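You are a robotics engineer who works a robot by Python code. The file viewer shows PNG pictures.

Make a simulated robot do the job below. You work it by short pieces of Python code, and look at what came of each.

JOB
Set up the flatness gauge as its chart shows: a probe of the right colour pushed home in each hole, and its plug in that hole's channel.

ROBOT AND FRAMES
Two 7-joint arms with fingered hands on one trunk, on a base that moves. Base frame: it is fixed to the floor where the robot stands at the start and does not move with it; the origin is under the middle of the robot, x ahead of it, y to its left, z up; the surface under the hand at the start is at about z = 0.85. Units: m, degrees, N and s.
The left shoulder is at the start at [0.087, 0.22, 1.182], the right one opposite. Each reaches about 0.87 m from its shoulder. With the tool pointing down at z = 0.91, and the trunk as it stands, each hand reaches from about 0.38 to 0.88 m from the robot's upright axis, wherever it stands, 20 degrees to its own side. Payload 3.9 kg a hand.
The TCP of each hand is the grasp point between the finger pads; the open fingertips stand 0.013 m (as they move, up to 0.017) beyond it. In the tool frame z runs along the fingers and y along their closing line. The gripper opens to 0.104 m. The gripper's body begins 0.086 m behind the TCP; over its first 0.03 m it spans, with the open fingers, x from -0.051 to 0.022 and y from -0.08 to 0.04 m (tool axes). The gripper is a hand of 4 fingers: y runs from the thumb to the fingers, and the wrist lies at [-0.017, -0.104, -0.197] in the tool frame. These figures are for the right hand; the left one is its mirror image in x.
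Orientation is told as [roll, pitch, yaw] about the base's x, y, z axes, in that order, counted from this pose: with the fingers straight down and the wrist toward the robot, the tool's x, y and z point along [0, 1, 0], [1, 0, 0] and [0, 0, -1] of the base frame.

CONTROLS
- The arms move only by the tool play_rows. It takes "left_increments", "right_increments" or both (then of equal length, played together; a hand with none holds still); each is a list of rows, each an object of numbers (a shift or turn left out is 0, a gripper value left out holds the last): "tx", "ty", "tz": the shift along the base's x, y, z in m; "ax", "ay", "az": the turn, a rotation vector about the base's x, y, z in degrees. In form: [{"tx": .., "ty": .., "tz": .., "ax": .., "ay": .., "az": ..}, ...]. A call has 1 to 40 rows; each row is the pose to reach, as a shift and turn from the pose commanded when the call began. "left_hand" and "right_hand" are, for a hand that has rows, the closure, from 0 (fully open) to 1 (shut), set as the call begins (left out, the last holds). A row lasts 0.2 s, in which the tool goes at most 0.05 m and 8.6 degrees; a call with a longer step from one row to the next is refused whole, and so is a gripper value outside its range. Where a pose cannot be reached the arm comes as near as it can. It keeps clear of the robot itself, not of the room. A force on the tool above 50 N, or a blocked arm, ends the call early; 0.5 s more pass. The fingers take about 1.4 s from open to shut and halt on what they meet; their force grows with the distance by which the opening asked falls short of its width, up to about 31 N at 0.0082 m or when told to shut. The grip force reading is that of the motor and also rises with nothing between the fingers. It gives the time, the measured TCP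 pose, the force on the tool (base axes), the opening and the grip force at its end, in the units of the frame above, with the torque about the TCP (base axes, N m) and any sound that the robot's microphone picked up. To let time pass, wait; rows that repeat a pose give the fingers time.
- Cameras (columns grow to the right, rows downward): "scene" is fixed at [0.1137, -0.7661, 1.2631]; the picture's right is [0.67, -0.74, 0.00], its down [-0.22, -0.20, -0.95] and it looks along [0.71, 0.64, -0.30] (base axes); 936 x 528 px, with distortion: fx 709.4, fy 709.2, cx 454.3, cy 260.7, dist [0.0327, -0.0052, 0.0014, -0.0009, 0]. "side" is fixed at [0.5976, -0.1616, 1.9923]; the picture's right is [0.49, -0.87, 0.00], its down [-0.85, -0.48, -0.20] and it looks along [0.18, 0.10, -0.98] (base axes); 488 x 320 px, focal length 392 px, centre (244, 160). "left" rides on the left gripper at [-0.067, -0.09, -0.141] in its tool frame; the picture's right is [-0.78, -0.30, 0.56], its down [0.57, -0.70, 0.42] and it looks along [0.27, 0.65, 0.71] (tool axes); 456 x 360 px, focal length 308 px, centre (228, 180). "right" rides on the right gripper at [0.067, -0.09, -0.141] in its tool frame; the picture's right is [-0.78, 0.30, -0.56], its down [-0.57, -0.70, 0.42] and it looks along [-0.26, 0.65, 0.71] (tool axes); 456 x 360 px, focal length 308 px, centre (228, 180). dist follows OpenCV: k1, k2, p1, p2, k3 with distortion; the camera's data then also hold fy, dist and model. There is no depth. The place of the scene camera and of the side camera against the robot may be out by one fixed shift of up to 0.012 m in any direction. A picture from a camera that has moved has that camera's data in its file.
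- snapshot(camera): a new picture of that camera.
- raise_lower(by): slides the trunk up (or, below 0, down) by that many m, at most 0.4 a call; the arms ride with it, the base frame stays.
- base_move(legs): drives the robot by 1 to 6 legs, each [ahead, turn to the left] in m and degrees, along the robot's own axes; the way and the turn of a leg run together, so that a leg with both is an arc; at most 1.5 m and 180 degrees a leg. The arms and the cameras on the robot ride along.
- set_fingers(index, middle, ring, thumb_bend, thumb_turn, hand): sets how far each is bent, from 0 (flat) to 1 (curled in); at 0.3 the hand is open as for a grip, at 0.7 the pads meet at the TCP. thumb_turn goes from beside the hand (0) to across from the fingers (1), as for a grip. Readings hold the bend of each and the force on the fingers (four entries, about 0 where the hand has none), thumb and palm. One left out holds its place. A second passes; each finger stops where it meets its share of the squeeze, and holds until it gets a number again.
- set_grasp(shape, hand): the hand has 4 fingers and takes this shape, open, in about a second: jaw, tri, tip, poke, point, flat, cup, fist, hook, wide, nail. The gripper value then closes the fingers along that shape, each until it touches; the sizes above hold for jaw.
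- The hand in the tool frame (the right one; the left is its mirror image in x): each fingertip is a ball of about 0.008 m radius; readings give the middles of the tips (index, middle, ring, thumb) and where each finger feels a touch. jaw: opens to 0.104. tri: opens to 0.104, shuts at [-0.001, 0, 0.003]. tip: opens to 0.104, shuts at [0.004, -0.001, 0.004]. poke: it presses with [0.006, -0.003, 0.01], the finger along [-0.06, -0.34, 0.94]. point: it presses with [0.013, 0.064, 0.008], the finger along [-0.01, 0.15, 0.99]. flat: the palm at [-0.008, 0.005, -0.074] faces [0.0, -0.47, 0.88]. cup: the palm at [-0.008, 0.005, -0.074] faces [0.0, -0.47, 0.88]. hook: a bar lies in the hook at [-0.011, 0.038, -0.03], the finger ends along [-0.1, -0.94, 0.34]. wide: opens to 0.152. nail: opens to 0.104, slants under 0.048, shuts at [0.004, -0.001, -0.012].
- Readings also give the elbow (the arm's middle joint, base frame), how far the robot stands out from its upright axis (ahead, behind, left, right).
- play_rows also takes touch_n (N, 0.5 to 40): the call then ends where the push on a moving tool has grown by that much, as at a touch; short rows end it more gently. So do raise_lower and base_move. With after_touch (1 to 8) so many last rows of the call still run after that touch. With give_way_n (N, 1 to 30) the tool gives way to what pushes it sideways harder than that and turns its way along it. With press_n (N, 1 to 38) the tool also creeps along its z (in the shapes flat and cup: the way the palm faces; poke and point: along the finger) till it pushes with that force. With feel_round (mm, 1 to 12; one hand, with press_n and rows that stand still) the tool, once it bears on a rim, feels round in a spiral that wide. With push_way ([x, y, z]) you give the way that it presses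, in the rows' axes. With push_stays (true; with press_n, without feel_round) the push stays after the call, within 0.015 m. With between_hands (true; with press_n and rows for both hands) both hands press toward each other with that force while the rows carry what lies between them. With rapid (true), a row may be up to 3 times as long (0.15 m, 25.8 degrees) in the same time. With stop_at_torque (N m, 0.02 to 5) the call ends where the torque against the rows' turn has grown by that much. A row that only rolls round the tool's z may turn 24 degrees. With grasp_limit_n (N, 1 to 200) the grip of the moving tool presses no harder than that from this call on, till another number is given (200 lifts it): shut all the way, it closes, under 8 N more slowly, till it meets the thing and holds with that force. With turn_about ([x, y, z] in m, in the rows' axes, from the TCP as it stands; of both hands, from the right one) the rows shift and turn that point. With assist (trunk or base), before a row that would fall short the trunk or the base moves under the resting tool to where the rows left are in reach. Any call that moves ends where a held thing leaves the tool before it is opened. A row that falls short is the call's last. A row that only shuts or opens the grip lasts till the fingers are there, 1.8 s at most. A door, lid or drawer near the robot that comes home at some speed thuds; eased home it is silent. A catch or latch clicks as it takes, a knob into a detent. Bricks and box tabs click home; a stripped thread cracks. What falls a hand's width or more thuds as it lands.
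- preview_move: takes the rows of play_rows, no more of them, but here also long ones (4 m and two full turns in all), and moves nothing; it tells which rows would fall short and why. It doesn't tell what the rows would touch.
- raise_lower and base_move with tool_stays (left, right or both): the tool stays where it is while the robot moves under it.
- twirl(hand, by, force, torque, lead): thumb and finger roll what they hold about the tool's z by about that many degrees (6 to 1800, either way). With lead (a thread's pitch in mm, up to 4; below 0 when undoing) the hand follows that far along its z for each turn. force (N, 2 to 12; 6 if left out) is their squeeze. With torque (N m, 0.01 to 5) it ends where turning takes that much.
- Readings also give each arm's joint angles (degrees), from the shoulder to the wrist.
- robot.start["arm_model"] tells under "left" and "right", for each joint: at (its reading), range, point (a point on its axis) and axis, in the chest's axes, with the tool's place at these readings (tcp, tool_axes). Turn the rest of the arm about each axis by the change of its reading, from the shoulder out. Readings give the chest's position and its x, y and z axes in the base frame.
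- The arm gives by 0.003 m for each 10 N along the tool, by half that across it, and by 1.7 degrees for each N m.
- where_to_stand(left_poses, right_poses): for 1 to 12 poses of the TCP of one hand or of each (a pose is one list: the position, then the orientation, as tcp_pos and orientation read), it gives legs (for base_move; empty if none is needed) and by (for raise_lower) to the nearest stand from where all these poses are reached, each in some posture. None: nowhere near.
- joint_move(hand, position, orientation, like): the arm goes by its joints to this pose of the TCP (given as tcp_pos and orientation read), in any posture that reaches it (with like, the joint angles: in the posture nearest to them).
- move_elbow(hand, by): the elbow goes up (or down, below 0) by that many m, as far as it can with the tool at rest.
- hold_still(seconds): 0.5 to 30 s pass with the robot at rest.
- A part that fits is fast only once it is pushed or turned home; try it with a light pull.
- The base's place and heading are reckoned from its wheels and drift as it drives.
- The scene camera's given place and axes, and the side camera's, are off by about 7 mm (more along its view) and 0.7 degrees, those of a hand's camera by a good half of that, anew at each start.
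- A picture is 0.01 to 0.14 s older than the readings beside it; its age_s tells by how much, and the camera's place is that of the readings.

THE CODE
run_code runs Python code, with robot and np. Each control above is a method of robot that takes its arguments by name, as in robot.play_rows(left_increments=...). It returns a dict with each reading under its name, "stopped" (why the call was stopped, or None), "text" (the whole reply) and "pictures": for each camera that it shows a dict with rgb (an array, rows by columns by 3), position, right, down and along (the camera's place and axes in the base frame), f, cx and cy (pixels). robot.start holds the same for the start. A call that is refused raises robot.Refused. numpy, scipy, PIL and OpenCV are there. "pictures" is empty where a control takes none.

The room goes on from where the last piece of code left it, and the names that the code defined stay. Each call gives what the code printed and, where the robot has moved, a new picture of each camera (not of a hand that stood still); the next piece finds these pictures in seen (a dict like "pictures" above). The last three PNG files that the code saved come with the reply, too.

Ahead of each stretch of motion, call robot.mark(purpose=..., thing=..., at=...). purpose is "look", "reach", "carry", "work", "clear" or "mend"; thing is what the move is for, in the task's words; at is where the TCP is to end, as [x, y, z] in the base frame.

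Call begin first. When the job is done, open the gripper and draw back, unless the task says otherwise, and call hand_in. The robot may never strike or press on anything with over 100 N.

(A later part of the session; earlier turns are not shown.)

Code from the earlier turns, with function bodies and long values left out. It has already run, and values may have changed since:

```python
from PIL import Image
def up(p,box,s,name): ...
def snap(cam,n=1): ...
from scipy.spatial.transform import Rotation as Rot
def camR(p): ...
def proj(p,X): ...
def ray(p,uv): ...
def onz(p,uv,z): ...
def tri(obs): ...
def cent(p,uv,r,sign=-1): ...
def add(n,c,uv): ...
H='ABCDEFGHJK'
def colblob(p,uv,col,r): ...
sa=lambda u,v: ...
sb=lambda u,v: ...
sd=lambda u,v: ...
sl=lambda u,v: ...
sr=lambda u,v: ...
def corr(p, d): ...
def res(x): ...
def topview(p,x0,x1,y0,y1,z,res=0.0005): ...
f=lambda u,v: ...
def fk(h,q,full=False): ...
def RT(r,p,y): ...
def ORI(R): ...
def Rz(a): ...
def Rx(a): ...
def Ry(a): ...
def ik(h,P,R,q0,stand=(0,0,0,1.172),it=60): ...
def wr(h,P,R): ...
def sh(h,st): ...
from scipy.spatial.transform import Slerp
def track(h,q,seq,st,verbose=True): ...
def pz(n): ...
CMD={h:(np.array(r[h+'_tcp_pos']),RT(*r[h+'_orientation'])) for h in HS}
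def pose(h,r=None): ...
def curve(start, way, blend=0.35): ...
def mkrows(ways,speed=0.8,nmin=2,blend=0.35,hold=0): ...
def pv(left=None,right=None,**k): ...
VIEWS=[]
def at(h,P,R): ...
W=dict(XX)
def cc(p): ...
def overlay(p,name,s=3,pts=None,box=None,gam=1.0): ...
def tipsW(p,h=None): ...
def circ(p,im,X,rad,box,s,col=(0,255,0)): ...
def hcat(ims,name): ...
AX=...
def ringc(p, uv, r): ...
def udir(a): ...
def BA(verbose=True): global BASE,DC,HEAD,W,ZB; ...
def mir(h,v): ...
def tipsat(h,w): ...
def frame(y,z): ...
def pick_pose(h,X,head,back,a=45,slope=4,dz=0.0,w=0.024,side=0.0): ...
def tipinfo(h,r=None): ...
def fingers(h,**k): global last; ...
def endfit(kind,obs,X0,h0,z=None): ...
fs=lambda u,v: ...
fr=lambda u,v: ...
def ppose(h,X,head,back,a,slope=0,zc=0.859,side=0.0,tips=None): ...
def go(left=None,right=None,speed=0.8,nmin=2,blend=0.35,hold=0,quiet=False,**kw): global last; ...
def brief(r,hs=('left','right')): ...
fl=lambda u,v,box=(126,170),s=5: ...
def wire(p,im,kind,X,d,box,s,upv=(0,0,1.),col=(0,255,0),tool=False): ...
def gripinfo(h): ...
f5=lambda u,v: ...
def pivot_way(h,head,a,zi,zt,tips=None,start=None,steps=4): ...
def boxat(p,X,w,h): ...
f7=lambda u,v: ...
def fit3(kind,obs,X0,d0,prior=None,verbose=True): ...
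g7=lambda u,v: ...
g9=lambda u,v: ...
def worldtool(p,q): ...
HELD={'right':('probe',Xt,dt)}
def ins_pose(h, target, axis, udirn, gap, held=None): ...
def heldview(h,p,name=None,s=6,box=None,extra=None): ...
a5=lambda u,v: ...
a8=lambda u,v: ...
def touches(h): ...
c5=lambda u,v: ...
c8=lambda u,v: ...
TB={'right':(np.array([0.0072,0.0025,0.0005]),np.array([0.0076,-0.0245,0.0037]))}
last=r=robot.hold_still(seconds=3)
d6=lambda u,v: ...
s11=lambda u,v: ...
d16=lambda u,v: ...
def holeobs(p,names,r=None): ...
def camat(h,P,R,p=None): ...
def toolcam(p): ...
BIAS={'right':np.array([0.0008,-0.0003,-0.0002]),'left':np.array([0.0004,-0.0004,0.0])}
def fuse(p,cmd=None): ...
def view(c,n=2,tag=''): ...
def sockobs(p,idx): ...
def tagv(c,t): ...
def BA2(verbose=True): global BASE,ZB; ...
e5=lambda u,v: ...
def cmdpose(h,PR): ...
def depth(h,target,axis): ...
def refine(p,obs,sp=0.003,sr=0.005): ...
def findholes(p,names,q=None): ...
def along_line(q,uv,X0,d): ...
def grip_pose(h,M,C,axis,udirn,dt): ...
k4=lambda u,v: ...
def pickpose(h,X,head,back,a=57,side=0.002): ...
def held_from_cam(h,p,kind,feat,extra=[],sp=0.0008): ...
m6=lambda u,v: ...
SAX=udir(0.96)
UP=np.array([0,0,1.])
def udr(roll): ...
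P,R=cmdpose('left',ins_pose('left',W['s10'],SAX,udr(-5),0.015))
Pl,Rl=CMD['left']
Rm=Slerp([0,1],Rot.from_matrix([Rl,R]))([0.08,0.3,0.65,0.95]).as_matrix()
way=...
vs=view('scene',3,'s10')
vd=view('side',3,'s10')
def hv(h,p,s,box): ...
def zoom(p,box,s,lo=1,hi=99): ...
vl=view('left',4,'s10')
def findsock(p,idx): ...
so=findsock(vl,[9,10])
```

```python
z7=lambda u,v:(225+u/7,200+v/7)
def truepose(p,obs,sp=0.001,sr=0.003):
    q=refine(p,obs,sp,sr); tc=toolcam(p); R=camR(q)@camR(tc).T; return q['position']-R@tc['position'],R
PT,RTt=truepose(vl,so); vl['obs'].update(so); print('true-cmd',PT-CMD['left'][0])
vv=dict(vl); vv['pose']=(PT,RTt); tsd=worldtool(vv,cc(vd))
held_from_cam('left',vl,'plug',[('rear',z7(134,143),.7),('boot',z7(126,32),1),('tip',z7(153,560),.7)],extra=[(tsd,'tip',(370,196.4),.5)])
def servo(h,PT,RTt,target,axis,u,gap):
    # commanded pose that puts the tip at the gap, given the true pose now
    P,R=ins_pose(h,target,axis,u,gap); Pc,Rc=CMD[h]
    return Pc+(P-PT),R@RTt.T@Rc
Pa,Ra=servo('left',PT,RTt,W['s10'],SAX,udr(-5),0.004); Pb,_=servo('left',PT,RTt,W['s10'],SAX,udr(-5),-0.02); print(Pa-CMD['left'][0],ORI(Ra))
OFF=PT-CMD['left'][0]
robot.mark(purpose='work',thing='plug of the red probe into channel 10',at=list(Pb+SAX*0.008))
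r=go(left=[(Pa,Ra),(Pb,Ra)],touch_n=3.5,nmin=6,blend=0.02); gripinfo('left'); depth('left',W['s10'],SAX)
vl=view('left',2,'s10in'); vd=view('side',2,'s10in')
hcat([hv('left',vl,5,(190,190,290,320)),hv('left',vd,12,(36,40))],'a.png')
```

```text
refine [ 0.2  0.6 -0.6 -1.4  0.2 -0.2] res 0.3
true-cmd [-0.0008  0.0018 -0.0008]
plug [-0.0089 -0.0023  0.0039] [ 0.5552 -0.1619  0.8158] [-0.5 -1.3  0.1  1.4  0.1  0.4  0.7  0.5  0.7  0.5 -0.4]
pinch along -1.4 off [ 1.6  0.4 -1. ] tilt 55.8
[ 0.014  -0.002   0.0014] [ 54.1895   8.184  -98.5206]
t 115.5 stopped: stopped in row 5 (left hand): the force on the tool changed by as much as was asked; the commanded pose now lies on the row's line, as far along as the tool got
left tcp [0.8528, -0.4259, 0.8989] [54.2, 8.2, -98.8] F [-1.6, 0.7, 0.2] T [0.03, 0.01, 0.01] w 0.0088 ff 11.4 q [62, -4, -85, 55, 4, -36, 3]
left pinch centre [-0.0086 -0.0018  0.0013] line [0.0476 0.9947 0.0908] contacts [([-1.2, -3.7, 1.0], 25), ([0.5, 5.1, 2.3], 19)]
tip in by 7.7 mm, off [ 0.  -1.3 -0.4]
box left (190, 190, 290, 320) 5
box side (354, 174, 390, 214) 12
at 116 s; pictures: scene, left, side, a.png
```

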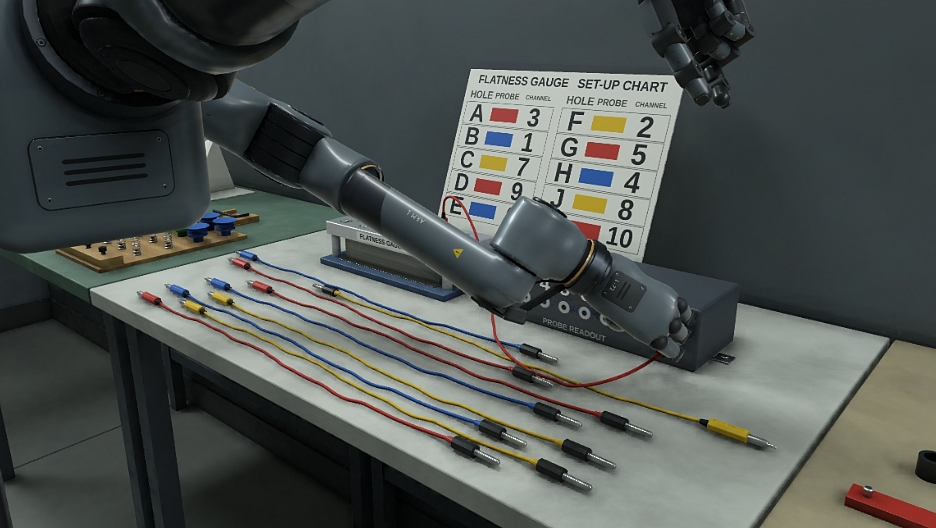

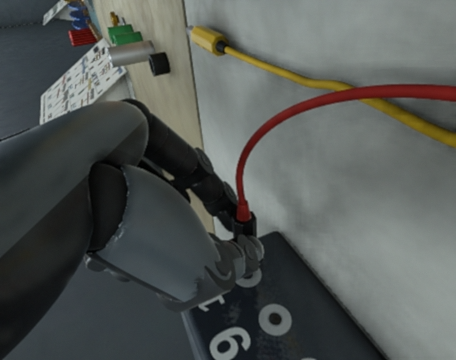

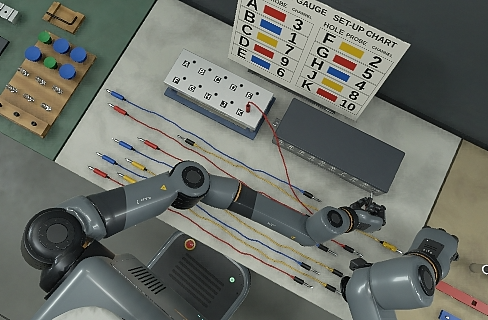

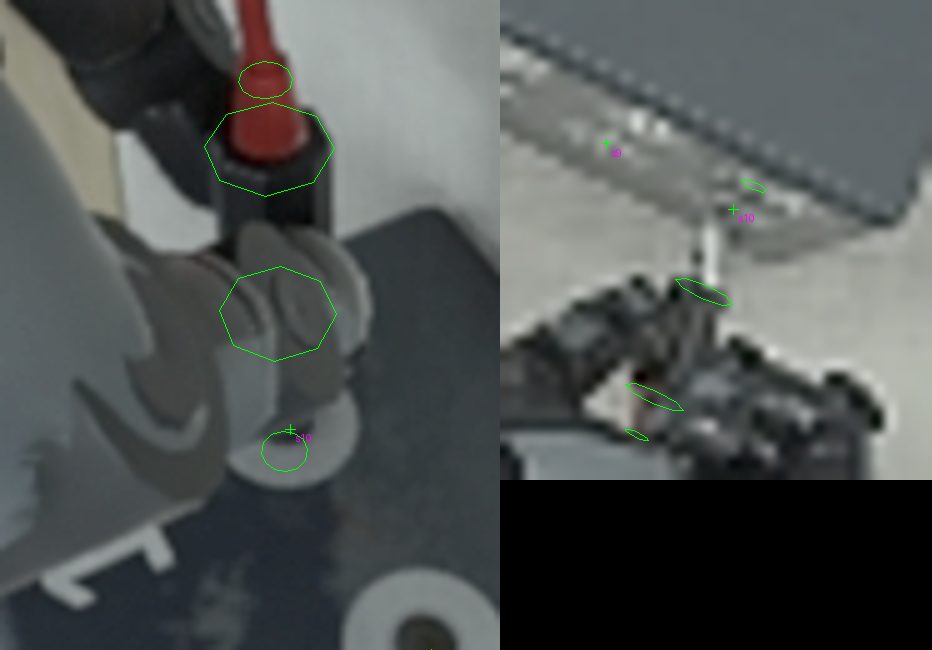

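```python
def tipdepth(h,target,axis):
    kind,Xt,dt=HELD[h]; P,R=pose(h); return 1000*((P+R@(Xt+dt*AX[kind]['tip'])-target)@axis)
def sounds(r): return [l for l in r['text'].split('\n') if 'sound' in l.lower() or 'click' in l.lower() or 'hear' in l.lower()]
P,R=CMD['left']
for dx in (0.008,0.016,0.022,0.027):
    r=go(left=[(P+SAX*dx,R)],nmin=2,quiet=True)
    print(dx,'in %.1f'%tipdepth('left',W['s10'],SAX),r['left_wrist_force'],r['left_finger forces'],r['stopped'],sounds(r))
    p=view('left',1,'push10')
    if -r['left_wrist_force'][0]>7.5: break
ps=[p for p in VIEWS if p['tag']=='push10']
hcat([overlay(p,None,4,pts={str(h):W['s10']-SAX*h/1000 for h in (0,28,38)},box=(205,190,285,300),gam=0.7) for p in ps],'a.png')
```

```text
0.008 in 9.0 [-8.5, 2.8, 1.0] [11.4, 0.0, 0.1, 0.1, 15.3, 0.0] None []
at 116 s; pictures: scene, side, a.png
```

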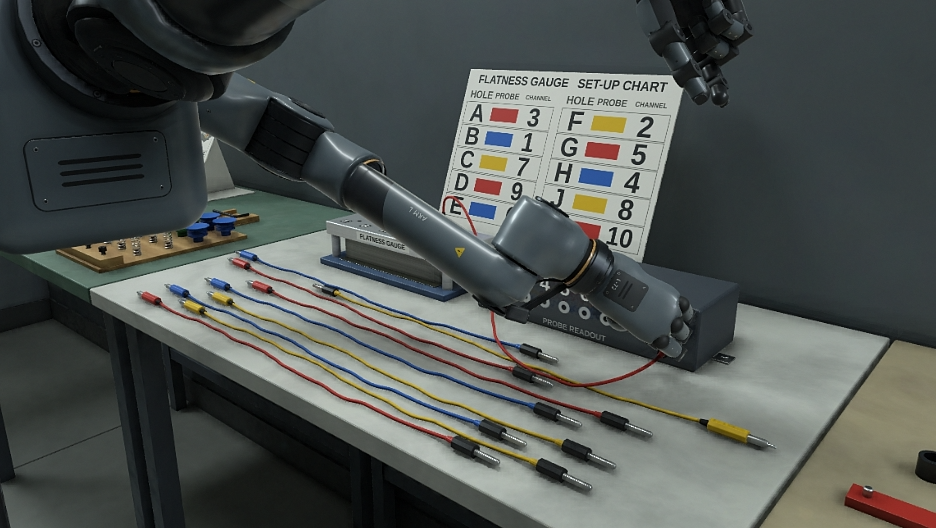

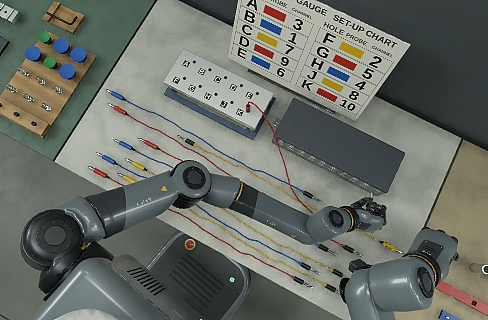

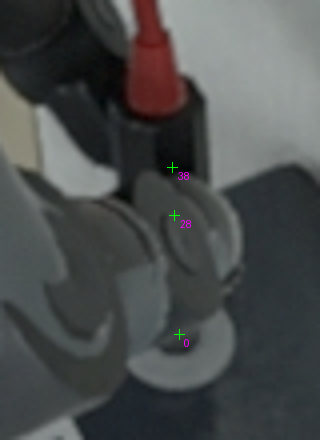

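```python
p1=tagv('left','s10in'); p2=view('left',3,'push10')
for p,uv,bt in ((p1,(190+268/5,190+143/5),(190+265/5,190+62/5)),(p2,(205+158/4,190+100/4),(205+153/4,190+35/4))):
    q=refine(p,findsock(p,[9]),0.004,0.004); print('rear',along_line(q,uv,W['s10'],-SAX),'boot',along_line(q,bt,W['s10'],-SAX), uv,proj(q,W['s10']-SAX*0.05),proj(q,W['s10']))
vd=view('side',6,'push10')
hcat([zoom(p1,(225,195,275,300),7),zoom(p2,(225,195,275,300),7),zoom(vd,(358,180,384,210),22)],'a.png')
print(proj(cc(vd),np.array([W['s10']-SAX*x for x in (0,0.02,0.028,0.056)])))
```

```text
{'s9': [-1.1, -2.0]}
refine [ 0.5  0.9 -0.5 -0.2  0.1 -0. ] res 0.0
rear (np.float64(50.0), np.float64(1.0)) boot (np.float64(61.7), np.float64(0.9)) (243.6, 218.6) [[244.6165 218.5597]] [[247.2256 274.219 ]]
{'s9': [-1.3, -0.1]}
refine [ 0.7 -0.  -0.1 -0.   0.1 -0. ] res 0.0
rear (np.float64(50.9), np.float64(1.8)) boot (np.float64(62.2), np.float64(2.4)) (244.5, 215.0) [[246.3597 216.1204]] [[248.7088 273.503 ]]
[[373.4933 191.4201]
 [370.5973 197.6412]
 [369.4336 200.1411]
 [365.3365 208.9422]]
at 116 s; pictures: a.png
```

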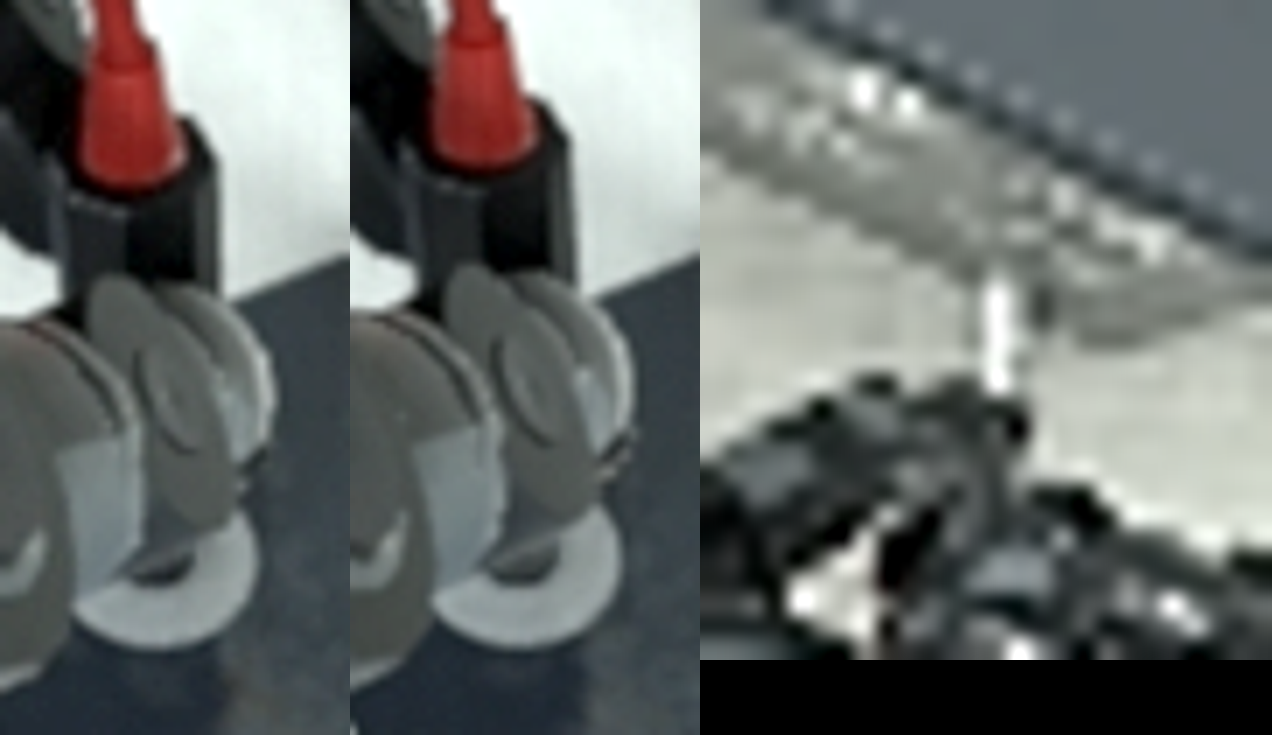

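```python
P,R=CMD['left']
r=go(left=[(P+[-0.004,0.003,0.001],R)],nmin=1,hold=2,quiet=True); print(r['left_wrist_force'],r['left_finger forces'],'in %.1f'%tipdepth('left',W['s10'],SAX)); print([l for l in r['text'].split('\n') if 'mean' in l])
r=fingers('left',index=0.765); gripinfo('left')
```

```text
[-4.0, 1.3, 0.2] [11.8, 0.0, 0.0, 0.1, 11.6, 0.0] in 9.2
['left_mean force: [-4.1, -0.15, 0.44]', 'right_mean force: [0.5, 0.17, 0.08]']
left w 0.01 ff 5.9 bend [0.72, 1.0, 1.0, 0.67, 0.98] F [0.0, -5.9, 0.2] stopped None
left index [ 0.8504 -0.4284  0.8923] thumb [ 0.8591 -0.4051  0.8939] tool [-0.0068  0.0033  0.0003] [-0.0053 -0.021   0.0055] forces [7.5, 0.1, 0.1, 0.1, 3.2, 0.0] {'left_touch': [[-0.0092, -0.0011, 0.0011], None, None, [-0.0058, -0.0141, 0.0058]]}
left pinch centre [-0.006  -0.0089  0.0029] line [-0.0603  0.9761 -0.2089] contacts [([-2.4, -4.4, 0.8], 32), ([-0.5, 6.9, 0.3], 15)]
at 118 s; pictures: scene, side
```

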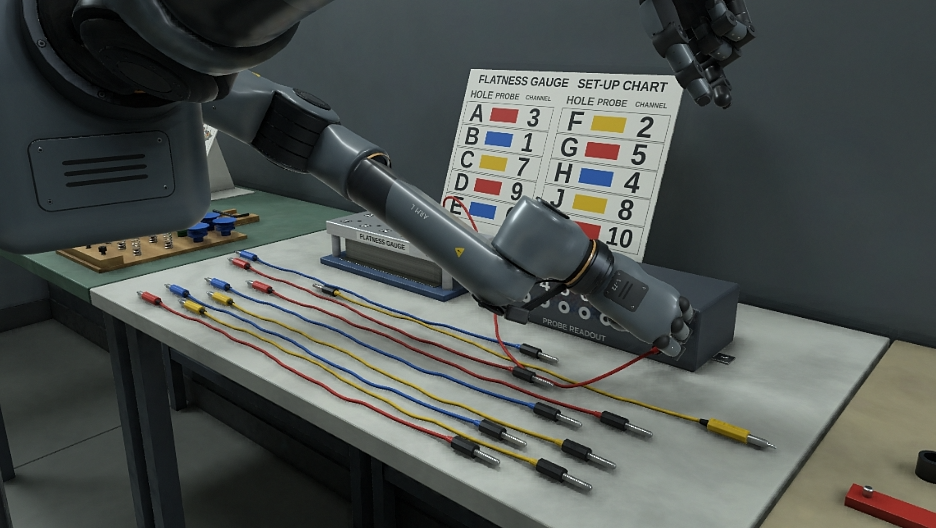

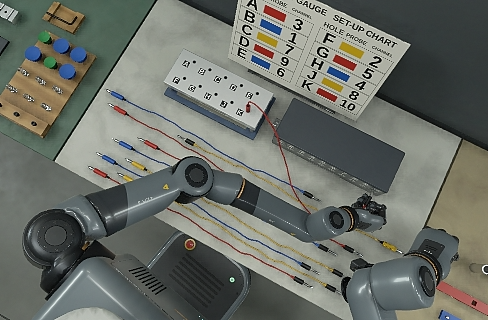

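```python
r=fingers('left',index=0.76,thumb_bend=0.685); gripinfo('left')
p=view('left',2,'firm10'); zoom(p,(215,190,285,300),6).save('a.png')
```

```text
left w 0.0069 ff 17.5 bend [0.71, 1.0, 1.0, 0.7, 0.97] F [-0.8, 2.2, 3.4] stopped None
left index [ 0.8519 -0.4303  0.8913] thumb [ 0.8564 -0.4086  0.8934] tool [-0.0079  0.0091  0.0022] [-0.008  -0.0131  0.0038] forces [16.9, 0.0, 0.0, 0.0, 17.9, 0.0] {'left_touch': [[-0.0102, 0.0059, 0.0029], None, None, [-0.0096, -0.0082, 0.0062]]}
left pinch centre [-0.008 -0.002  0.003] line [ 0.0045  0.9974 -0.0719] contacts [([-2.3, -3.2, 0.7], 36), ([-1.6, 4.9, 2.4], 34)]
at 119 s; pictures: scene, left, side, a.png
```

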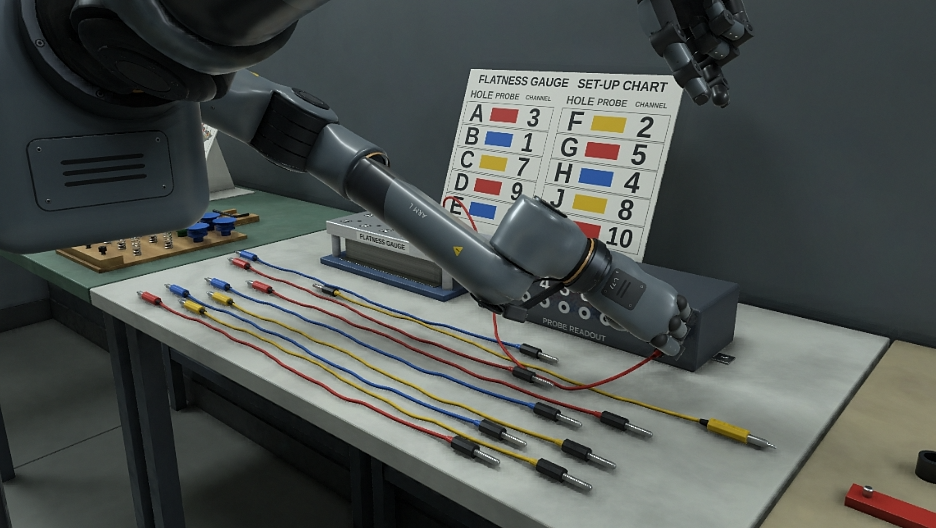

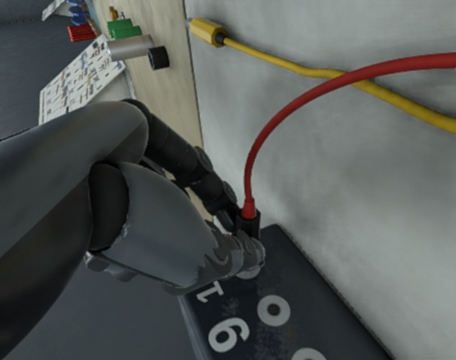

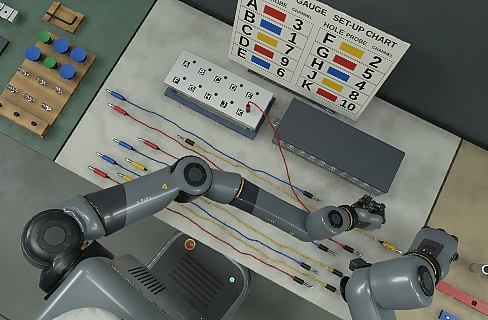

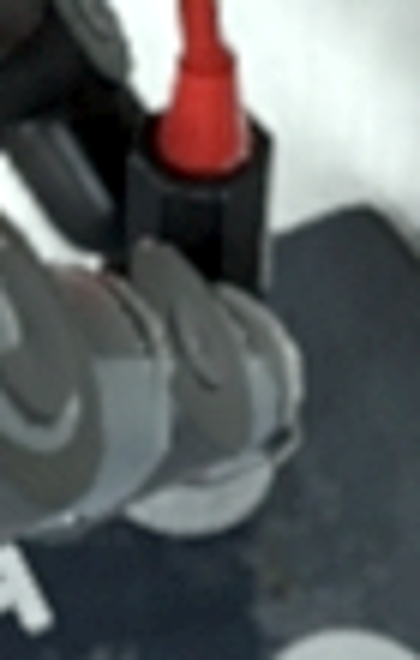

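```python
r=fingers('left',index=0.685,thumb_bend=0.64); gripinfo('left')
Rc=CMD['left'][1]; M=np.array([-0.0075,-0.0025,0.0035])
C=W['s10']-SAX*(0.050-0.008)
Pn=C-Rc@M-OFF; print(Pn,CMD['left'][0])
r=go(left=[(Pn,Rc)],nmin=2,quiet=True); print(r['left_wrist_force']); gripinfo('left')
p=view('left',2,'re10'); im=overlay(p,None,6,pts={**tipsW(p),**{str(h):W['s10']-SAX*h/1000 for h in (0,50)}},box=(205,190,285,300),gam=0.7); im.save('a.png')
```

```text
left w 0.0121 ff 2.0 bend [0.7, 1.0, 1.0, 0.63, 0.96] F [-1.0, -2.0, 0.0] stopped None
left index [ 0.8514 -0.4312  0.8908] thumb [ 0.8557 -0.4054  0.8944] tool [-0.0075  0.0079  0.003 ] [-0.0073 -0.0185  0.0033] forces [3.5, 0.1, 0.1, 0.0, 0.9, 0.0] {'left_touch': [[-0.0092, 0.002, 0.0042], None, None, [-0.0082, -0.0116, 0.0046]]}
left pinch centre [-0.0074 -0.0053  0.0032] line [-0.0076  0.9999 -0.0114] contacts [([-1.7, -5.9, 1.2], 19), ([-0.9, 6.9, 1.3], 13)]
[ 0.8459 -0.4267  0.8985] [ 0.8568 -0.4235  0.9009]
[0.7, 0.0, -0.6]
left pinch centre [-0.0082 -0.0052  0.0035] line [0.0235 0.9992 0.0336] contacts []
at 121 s; pictures: scene, left, side, a.png
```

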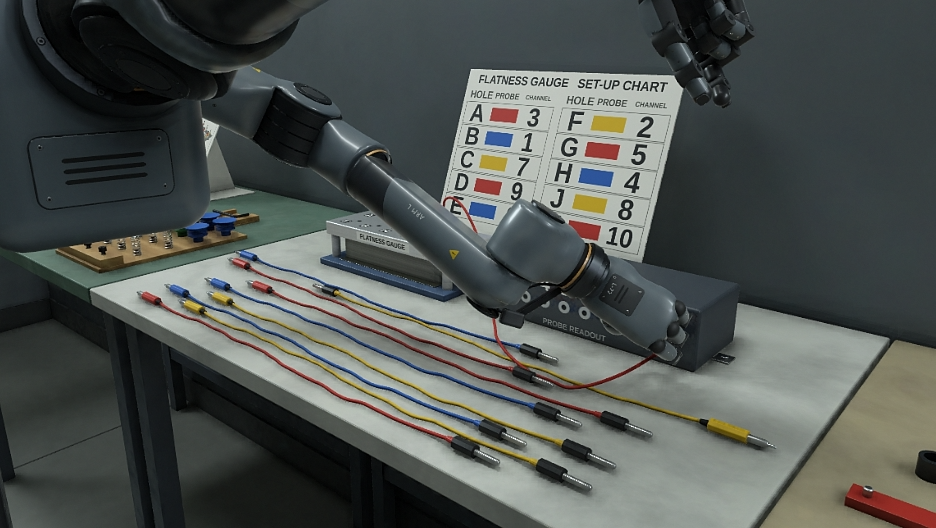

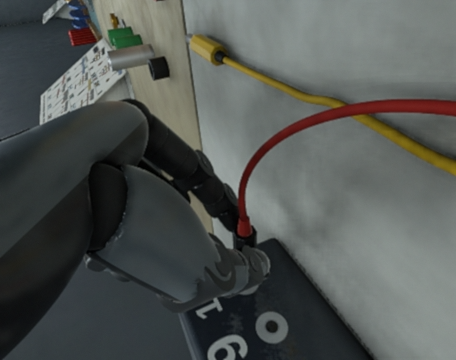

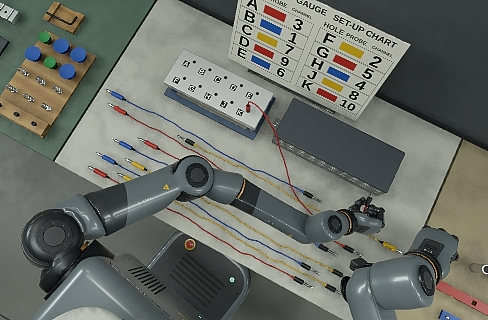

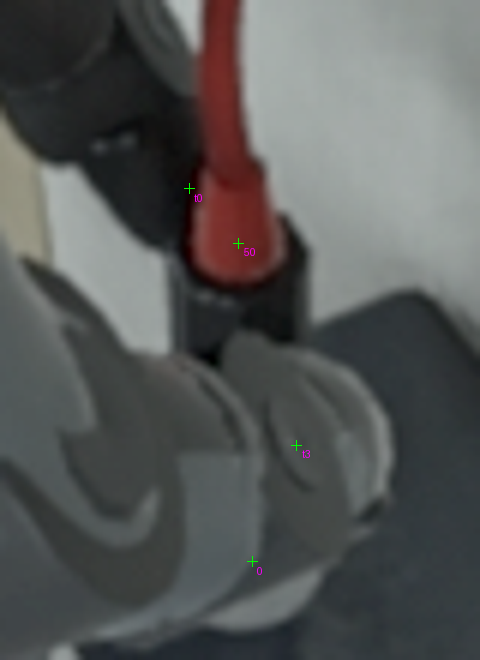

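```python
ps=view('scene',3,'r0'); pl=view('left',3,'r0'); pd=view('side',3,'r0')
overlay(ps,'a.png',1.5,pts={k:v for k,v in W.items() if k in H or k[0]=='s'})
overlay(pl,'b.png',2.5,pts={k:v for k,v in W.items() if k[0]=='s'},gam=0.7)
overlay(pd,'c.png',2.5,pts={})
print(CMD, BIAS, OFF, HELD, TB, AX)
brief(last)
```

```text
{'left': (array([ 0.8458, -0.4273,  0.8978]), array([[ 0.5633, -0.1464,  0.8132],
       [-0.1982, -0.9794, -0.039 ],
       [ 0.8022, -0.1392, -0.5807]])), 'right': (array([ 0.7306, -0.5053,  1.2048]), array([[-0.029 ,  0.9938, -0.1077],
       [ 0.8197, -0.038 , -0.5716],
       [-0.5721, -0.1049, -0.8135]]))} {'right': array([ 0.0008, -0.0003, -0.0002]), 'left': array([ 0.0004, -0.0004,  0.    ])} [-0.0008  0.0018 -0.0008] {'right': ('probe', array([ 0.0089, -0.0041,  0.0058]), array([-0.5202, -0.072 ,  0.851 ])), 'left': ('plug', array([-0.0089, -0.0023,  0.0039]), array([ 0.5552, -0.1619,  0.8158]))} {'right': (array([0.0072, 0.0025, 0.0005]), array([ 0.0076, -0.0245,  0.0037])), 'left': (array([-0.007 ,  0.0028,  0.0005]), array([-0.008 , -0.0235,  0.0037]))} {'probe': {'rear': -0.02, 'front': 0.02, 'tip': 0.047, 'boot': -0.03}, 'plug': {'rear': -0.014, 'front': 0.014, 'tip': 0.0425, 'boot': -0.024}}
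t 121.5 stopped: stopped in row 2 (left hand): the held thing left the tool; the commanded pose is now the measured one
left tcp [0.8458, -0.4273, 0.8978] [54.1, 8.0, -98.5] F [0.7, 0.0, -0.6] T [-0.01, -0.01, -0.04] w 0.0151 ff 0.1 q [68, -3, -95, 57, 7, -35, 15]
right tcp [0.7317, -0.5033, 1.2068] [-35.1, 6.0, -2.3] F [0.8, 0.1, -0.2] T [0.01, 0.0, 0.0] w 0.0261 ff 0.1 q [56, 102, -43, 136, 64, -84, 33]
at 121 s; pictures: a.png, b.png, c.png
```

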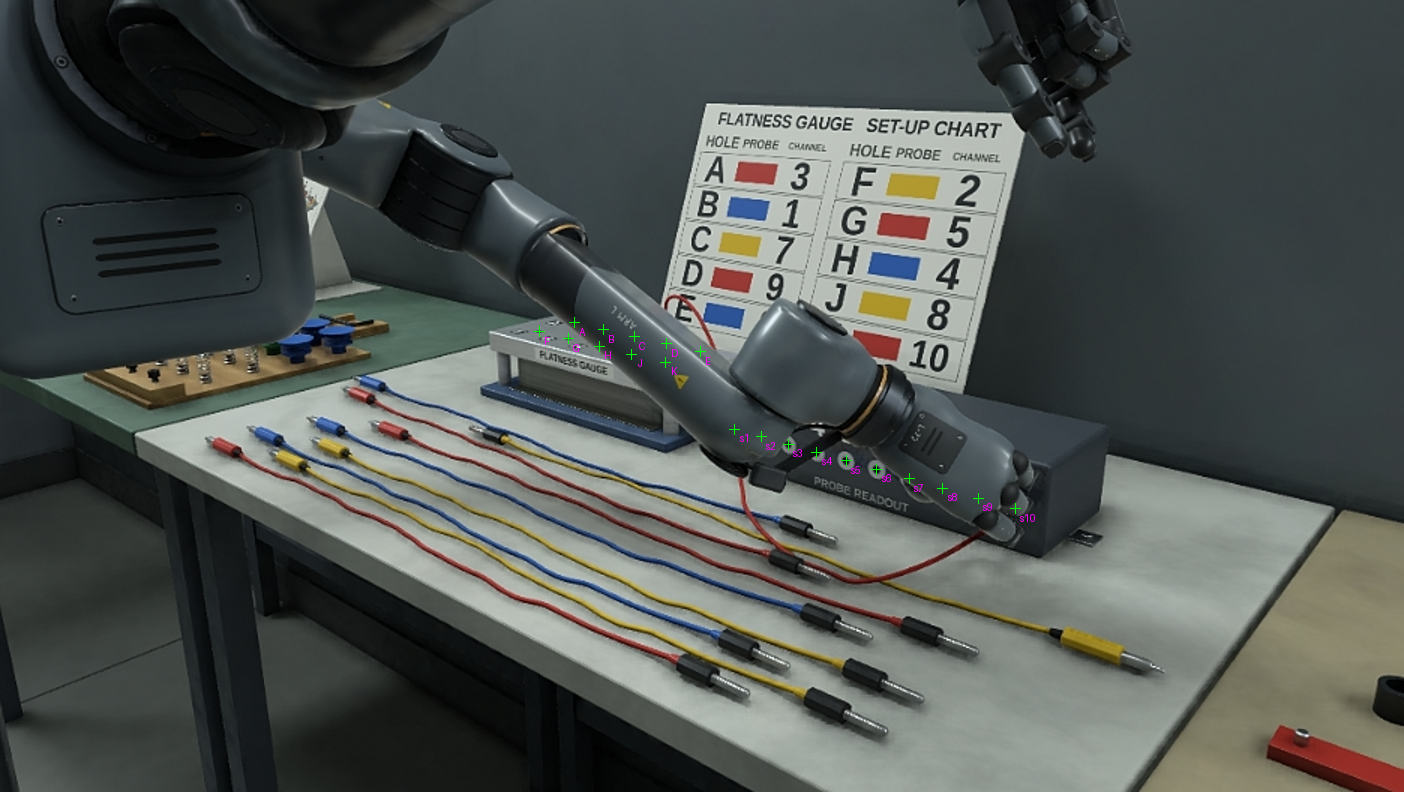

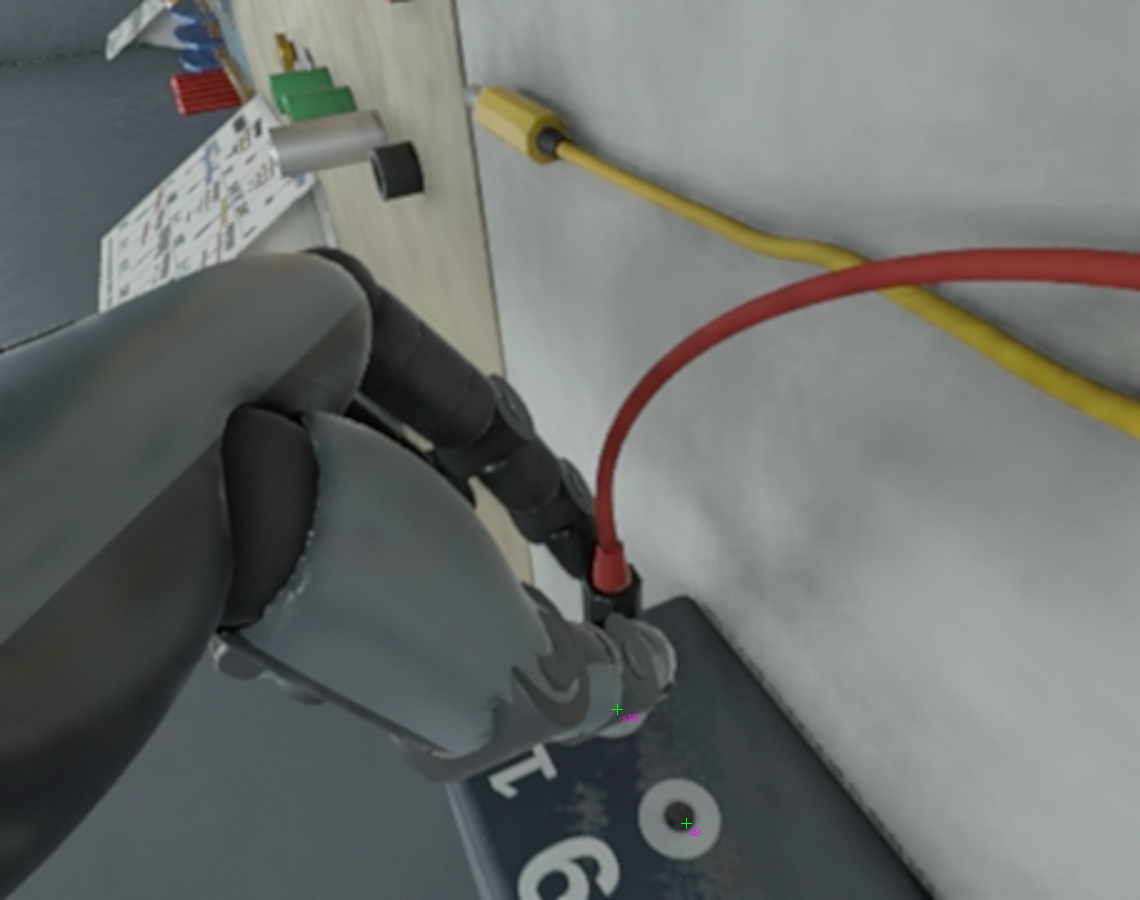

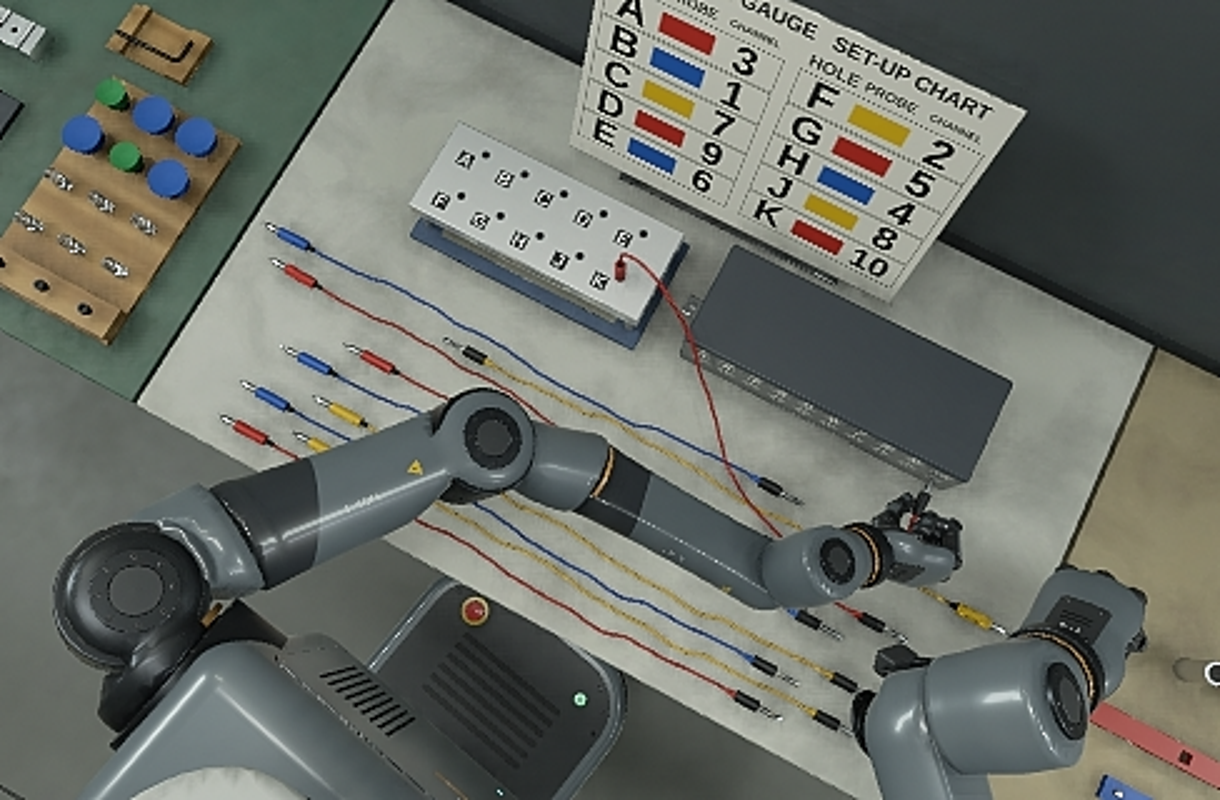

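```python
tipinfo('left')
s10=W['s10']; print(s10)
X=s10-SAX*(0.0495-0.014)
box=(200,190,310,310)
im=overlay(pl,None,8,pts={**tipsW(pl),'s10':s10},box=box,gam=0.6); wire(pl,im,'plug',X,SAX,box,8)
box2=boxat(pd,X,60,60); im2=overlay(pd,None,12,pts={'s10':s10,**tipsW(pl)},box=box2,gam=0.7); wire(pd,im2,'plug',X,SAX,box2,12)
hcat([im,im2],'a.png')
for k,v in tipsW(pl).items():
    e=v-s10; print(k,'along',round(1000*e@SAX,1),'side',round(1000*e@np.cross(UP,SAX),1),'up',round(1000*e[2],1))
```

```text
left index [ 0.8432 -0.4354  0.8879] thumb [ 0.8464 -0.4061  0.892 ] tool [-0.0078  0.0097  0.004 ] [-0.0085 -0.02    0.003 ] forces [0.1, 0.0, 0.0, 0.1, 0.1, 0.1] {}
[ 0.886  -0.4204  0.89  ]
t0 along -42.7 side -14.8 up -2.0
t1 along -78.7 side 0.7 up 50.0
t2 along -71.2 side 0.6 up 68.8
t3 along -39.0 side 14.5 up 2.2
at 121 s; pictures: a.png
```

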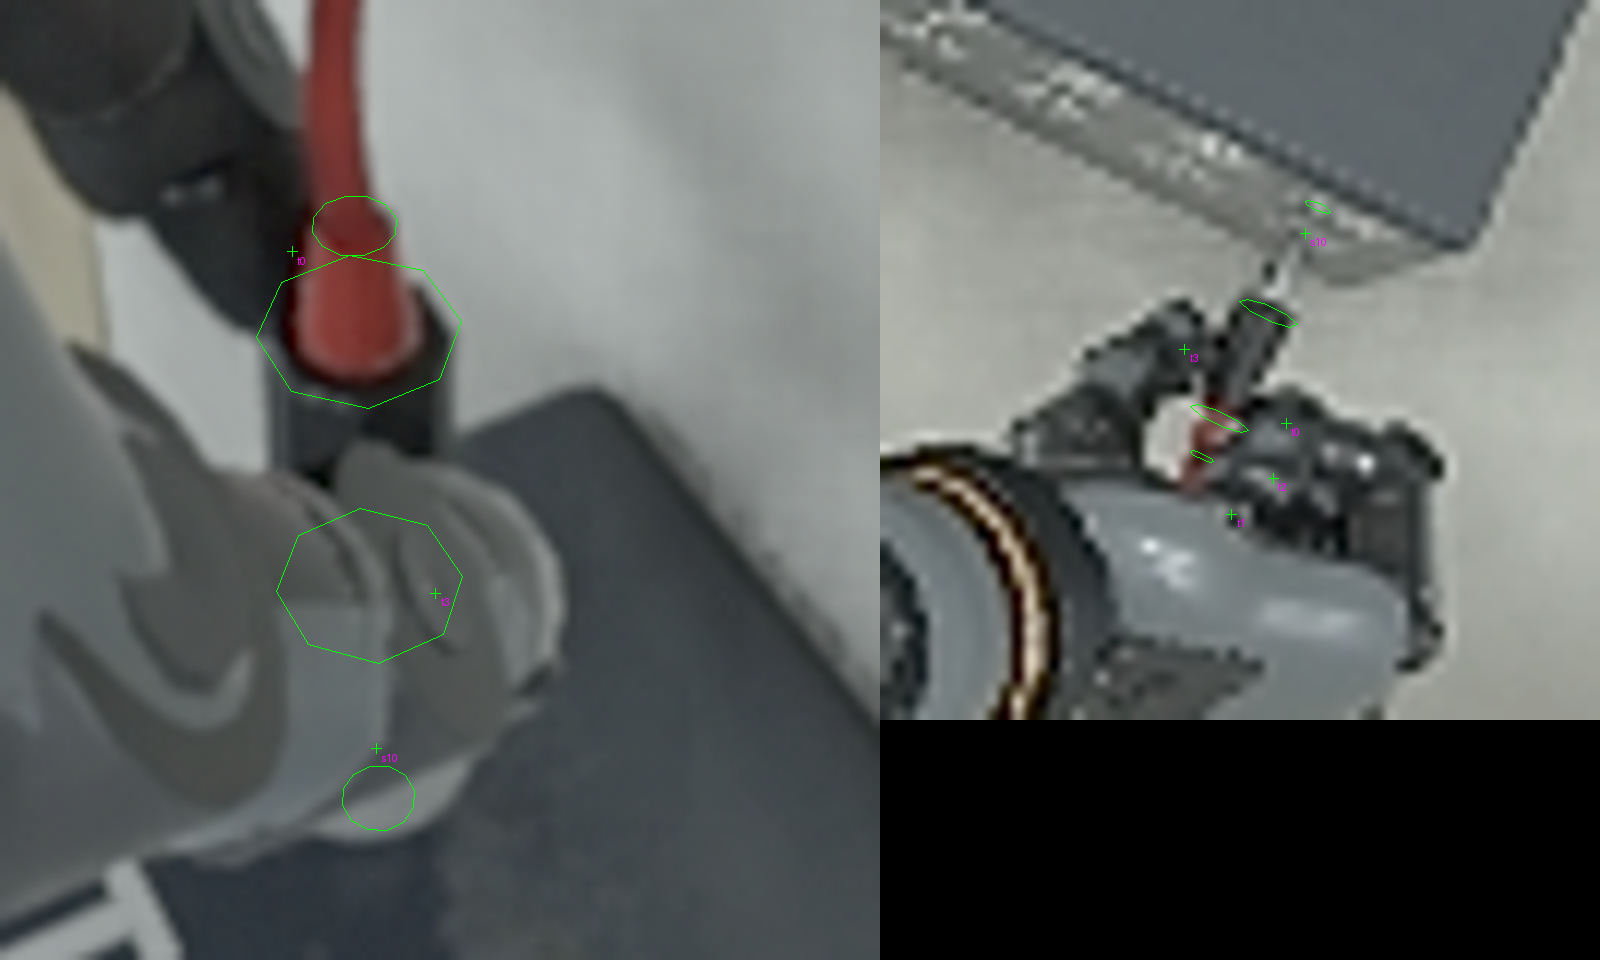

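```python
robot.mark(purpose='work',thing='red plug into channel 10',at=[0.868,-0.427,0.898])
r=fingers('left',index=0.76,thumb_bend=0.69); gripinfo('left'); touches('left'); brief(r,('left',))
```

```text
left w 0.0099 ff 12.9 bend [0.69, 1.0, 1.0, 0.7, 0.98] F [-2.1, 2.9, 0.2] stopped None
left index [ 0.8434 -0.4329  0.8884] thumb [ 0.8495 -0.4102  0.8937] tool [-0.0078  0.0097  0.004 ] [-0.0045 -0.0142  0.0051] forces [11.8, 0.1, 0.0, 0.0, 13.9, 0.0] {'left_touch': [[-0.0079, 0.0051, 0.0033], None, None, [-0.0059, -0.0096, 0.006]]}
left pinch centre [-0.0061 -0.0023  0.0046] line [-0.1366  0.9896 -0.0455] contacts [([-0.1, -4.6, -0.7], 14), ([-1.4, 4.6, 0.9], 16)]
left touch world [[0.8434, -0.4284, 0.8893], None, None, [0.8488, -0.4144, 0.8914]]
t 122.6 stopped: None
left tcp [0.8459, -0.4248, 0.8983] [54.2, 8.1, -98.1] F [-2.1, 2.9, 0.2] T [0.02, 0.02, 0.12] w 0.0099 ff 12.9 q [68, -3, -95, 57, 7, -36, 15]
at 123 s; pictures: scene, left, side
```

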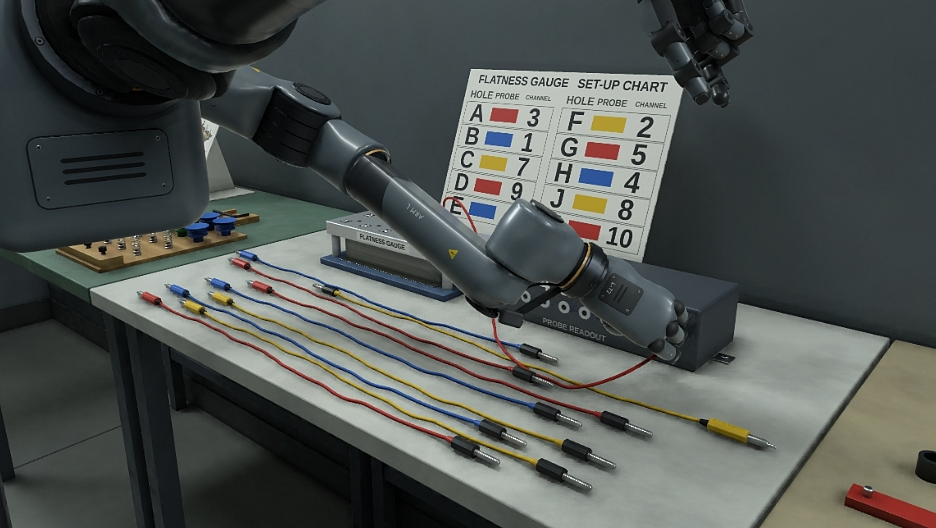

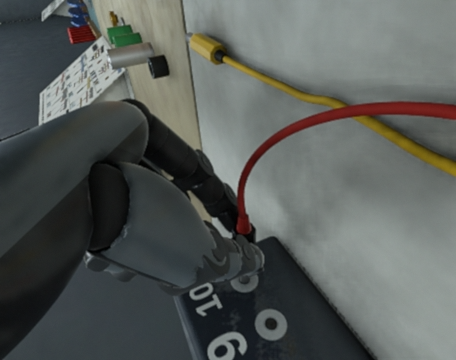

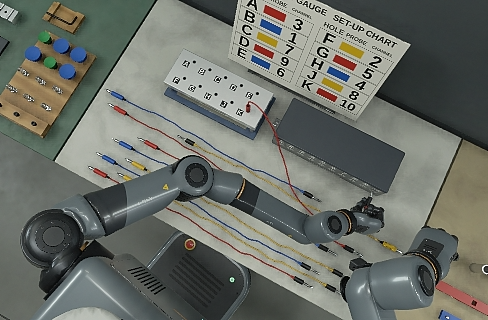

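```python
P0,R0=CMD['left']; SID=np.cross(UP,SAX)
P1=P0+SID*0.003+SAX*0.002
r=go(left=[(P1,R0),(P1+SAX*0.012,R0)],speed=0.1,hold=2,touch_n=10)
print(r.get('left_mean force')); gripinfo('left'); touches('left'); print(r['left_finger forces'],CMD['left'][0])
```

```text
t 124.5 stopped: None
left tcp [0.8538, -0.4229, 0.8991] [54.1, 8.0, -98.6] F [-8.7, 1.9, 1.8] T [0.05, 0.1, 0.14] w 0.0098 ff 14.2 q [71, -2, -98, 56, 9, -33, 18]
[-8.32, 1.41, 0.91]
left pinch centre [-0.0061 -0.0023  0.0046] line [-0.1366  0.9896 -0.0455] contacts [([-0.4, -5.3, -0.3], 14), ([-1.8, 5.5, 0.5], 13)]
left touch world [[0.8515, -0.4257, 0.8898], None, None, [0.8561, -0.4134, 0.892]]
[13.6, 0.1, 0.0, 0.0, 14.6, 0.1] [ 0.8597 -0.4241  0.8978]
at 124 s; pictures: scene, left, side
```

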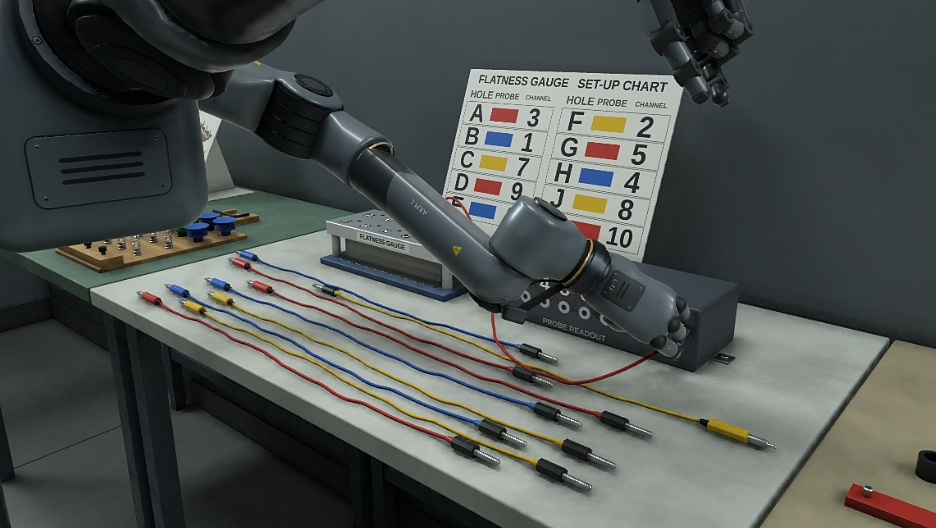

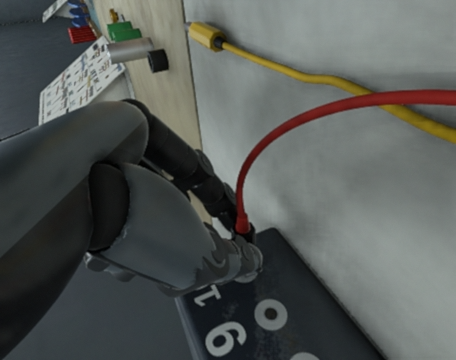

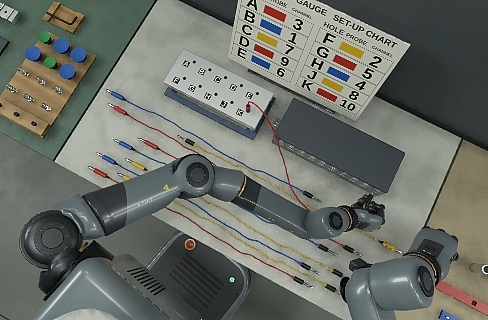

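```python
P0,R0=CMD['left']
r=go(left=[(P0+SID*0.001+UP*0.0005+SAX*0.019,R0)],speed=0.1,hold=2,touch_n=5.5)
print(r.get('left_mean force')); gripinfo('left'); touches('left'); print(r['left_finger forces'],CMD['left'][0]); print(r['text'][-600:])
```

```text
t 126.3 stopped: stopped in row 6 (left hand): the force on the tool changed by as much as was asked; the commanded pose now lies on the row's line, as far along as the tool got
left tcp [0.8664, -0.4242, 0.8997] [53.7, 8.0, -98.4] F [-3.8, 0.2, 0.3] T [0.01, 0.03, 0.11] w 0.0099 ff 13.0 q [71, -3, -98, 53, 10, -31, 16]
  | heard: snap
None
left pinch centre [-0.0058 -0.0026  0.0043] line [-0.1559  0.9874 -0.028 ] contacts [([-0.7, -4.6, -0.7], 20), ([-1.5, 5.9, 0.6], 9)]
left touch world [[0.8635, -0.4276, 0.8903], None, None, [0.8689, -0.4144, 0.8935]]
[13.5, 0.0, 0.1, 0.0, 12.7, 0.1] [ 0.8664 -0.4236  0.898 ]
right_joint angles: [56.3, 102.5, -43.2, 136.2, 64.1, -84.4, 33.1]
right_elbow: [0.3441, -0.5745, 1.3512]
left joints allow a turn about the tool's z of: [30.0, -50.0]
trunk travel left (down, up): [-0.715, 0.225]
robot x, y, heading: [0.2974, -0.0593, -10.0]
stands out: [0.639, 0.24, 0.298, 0.571]
chest position: [0.2966, -0.061, 1.2624]
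chest axes: [[0.9847, -0.1742, 0.0008], [0.1742, 0.9847, 0.0002], [-0.0008, 0.0, 1.0]]
heard: snap
stopped in row 6 (left hand): the force on the tool changed by as much as was asked; the commanded pose now lies on the row's line, as far along as the tool got
at 126 s; pictures: scene, left, side
```

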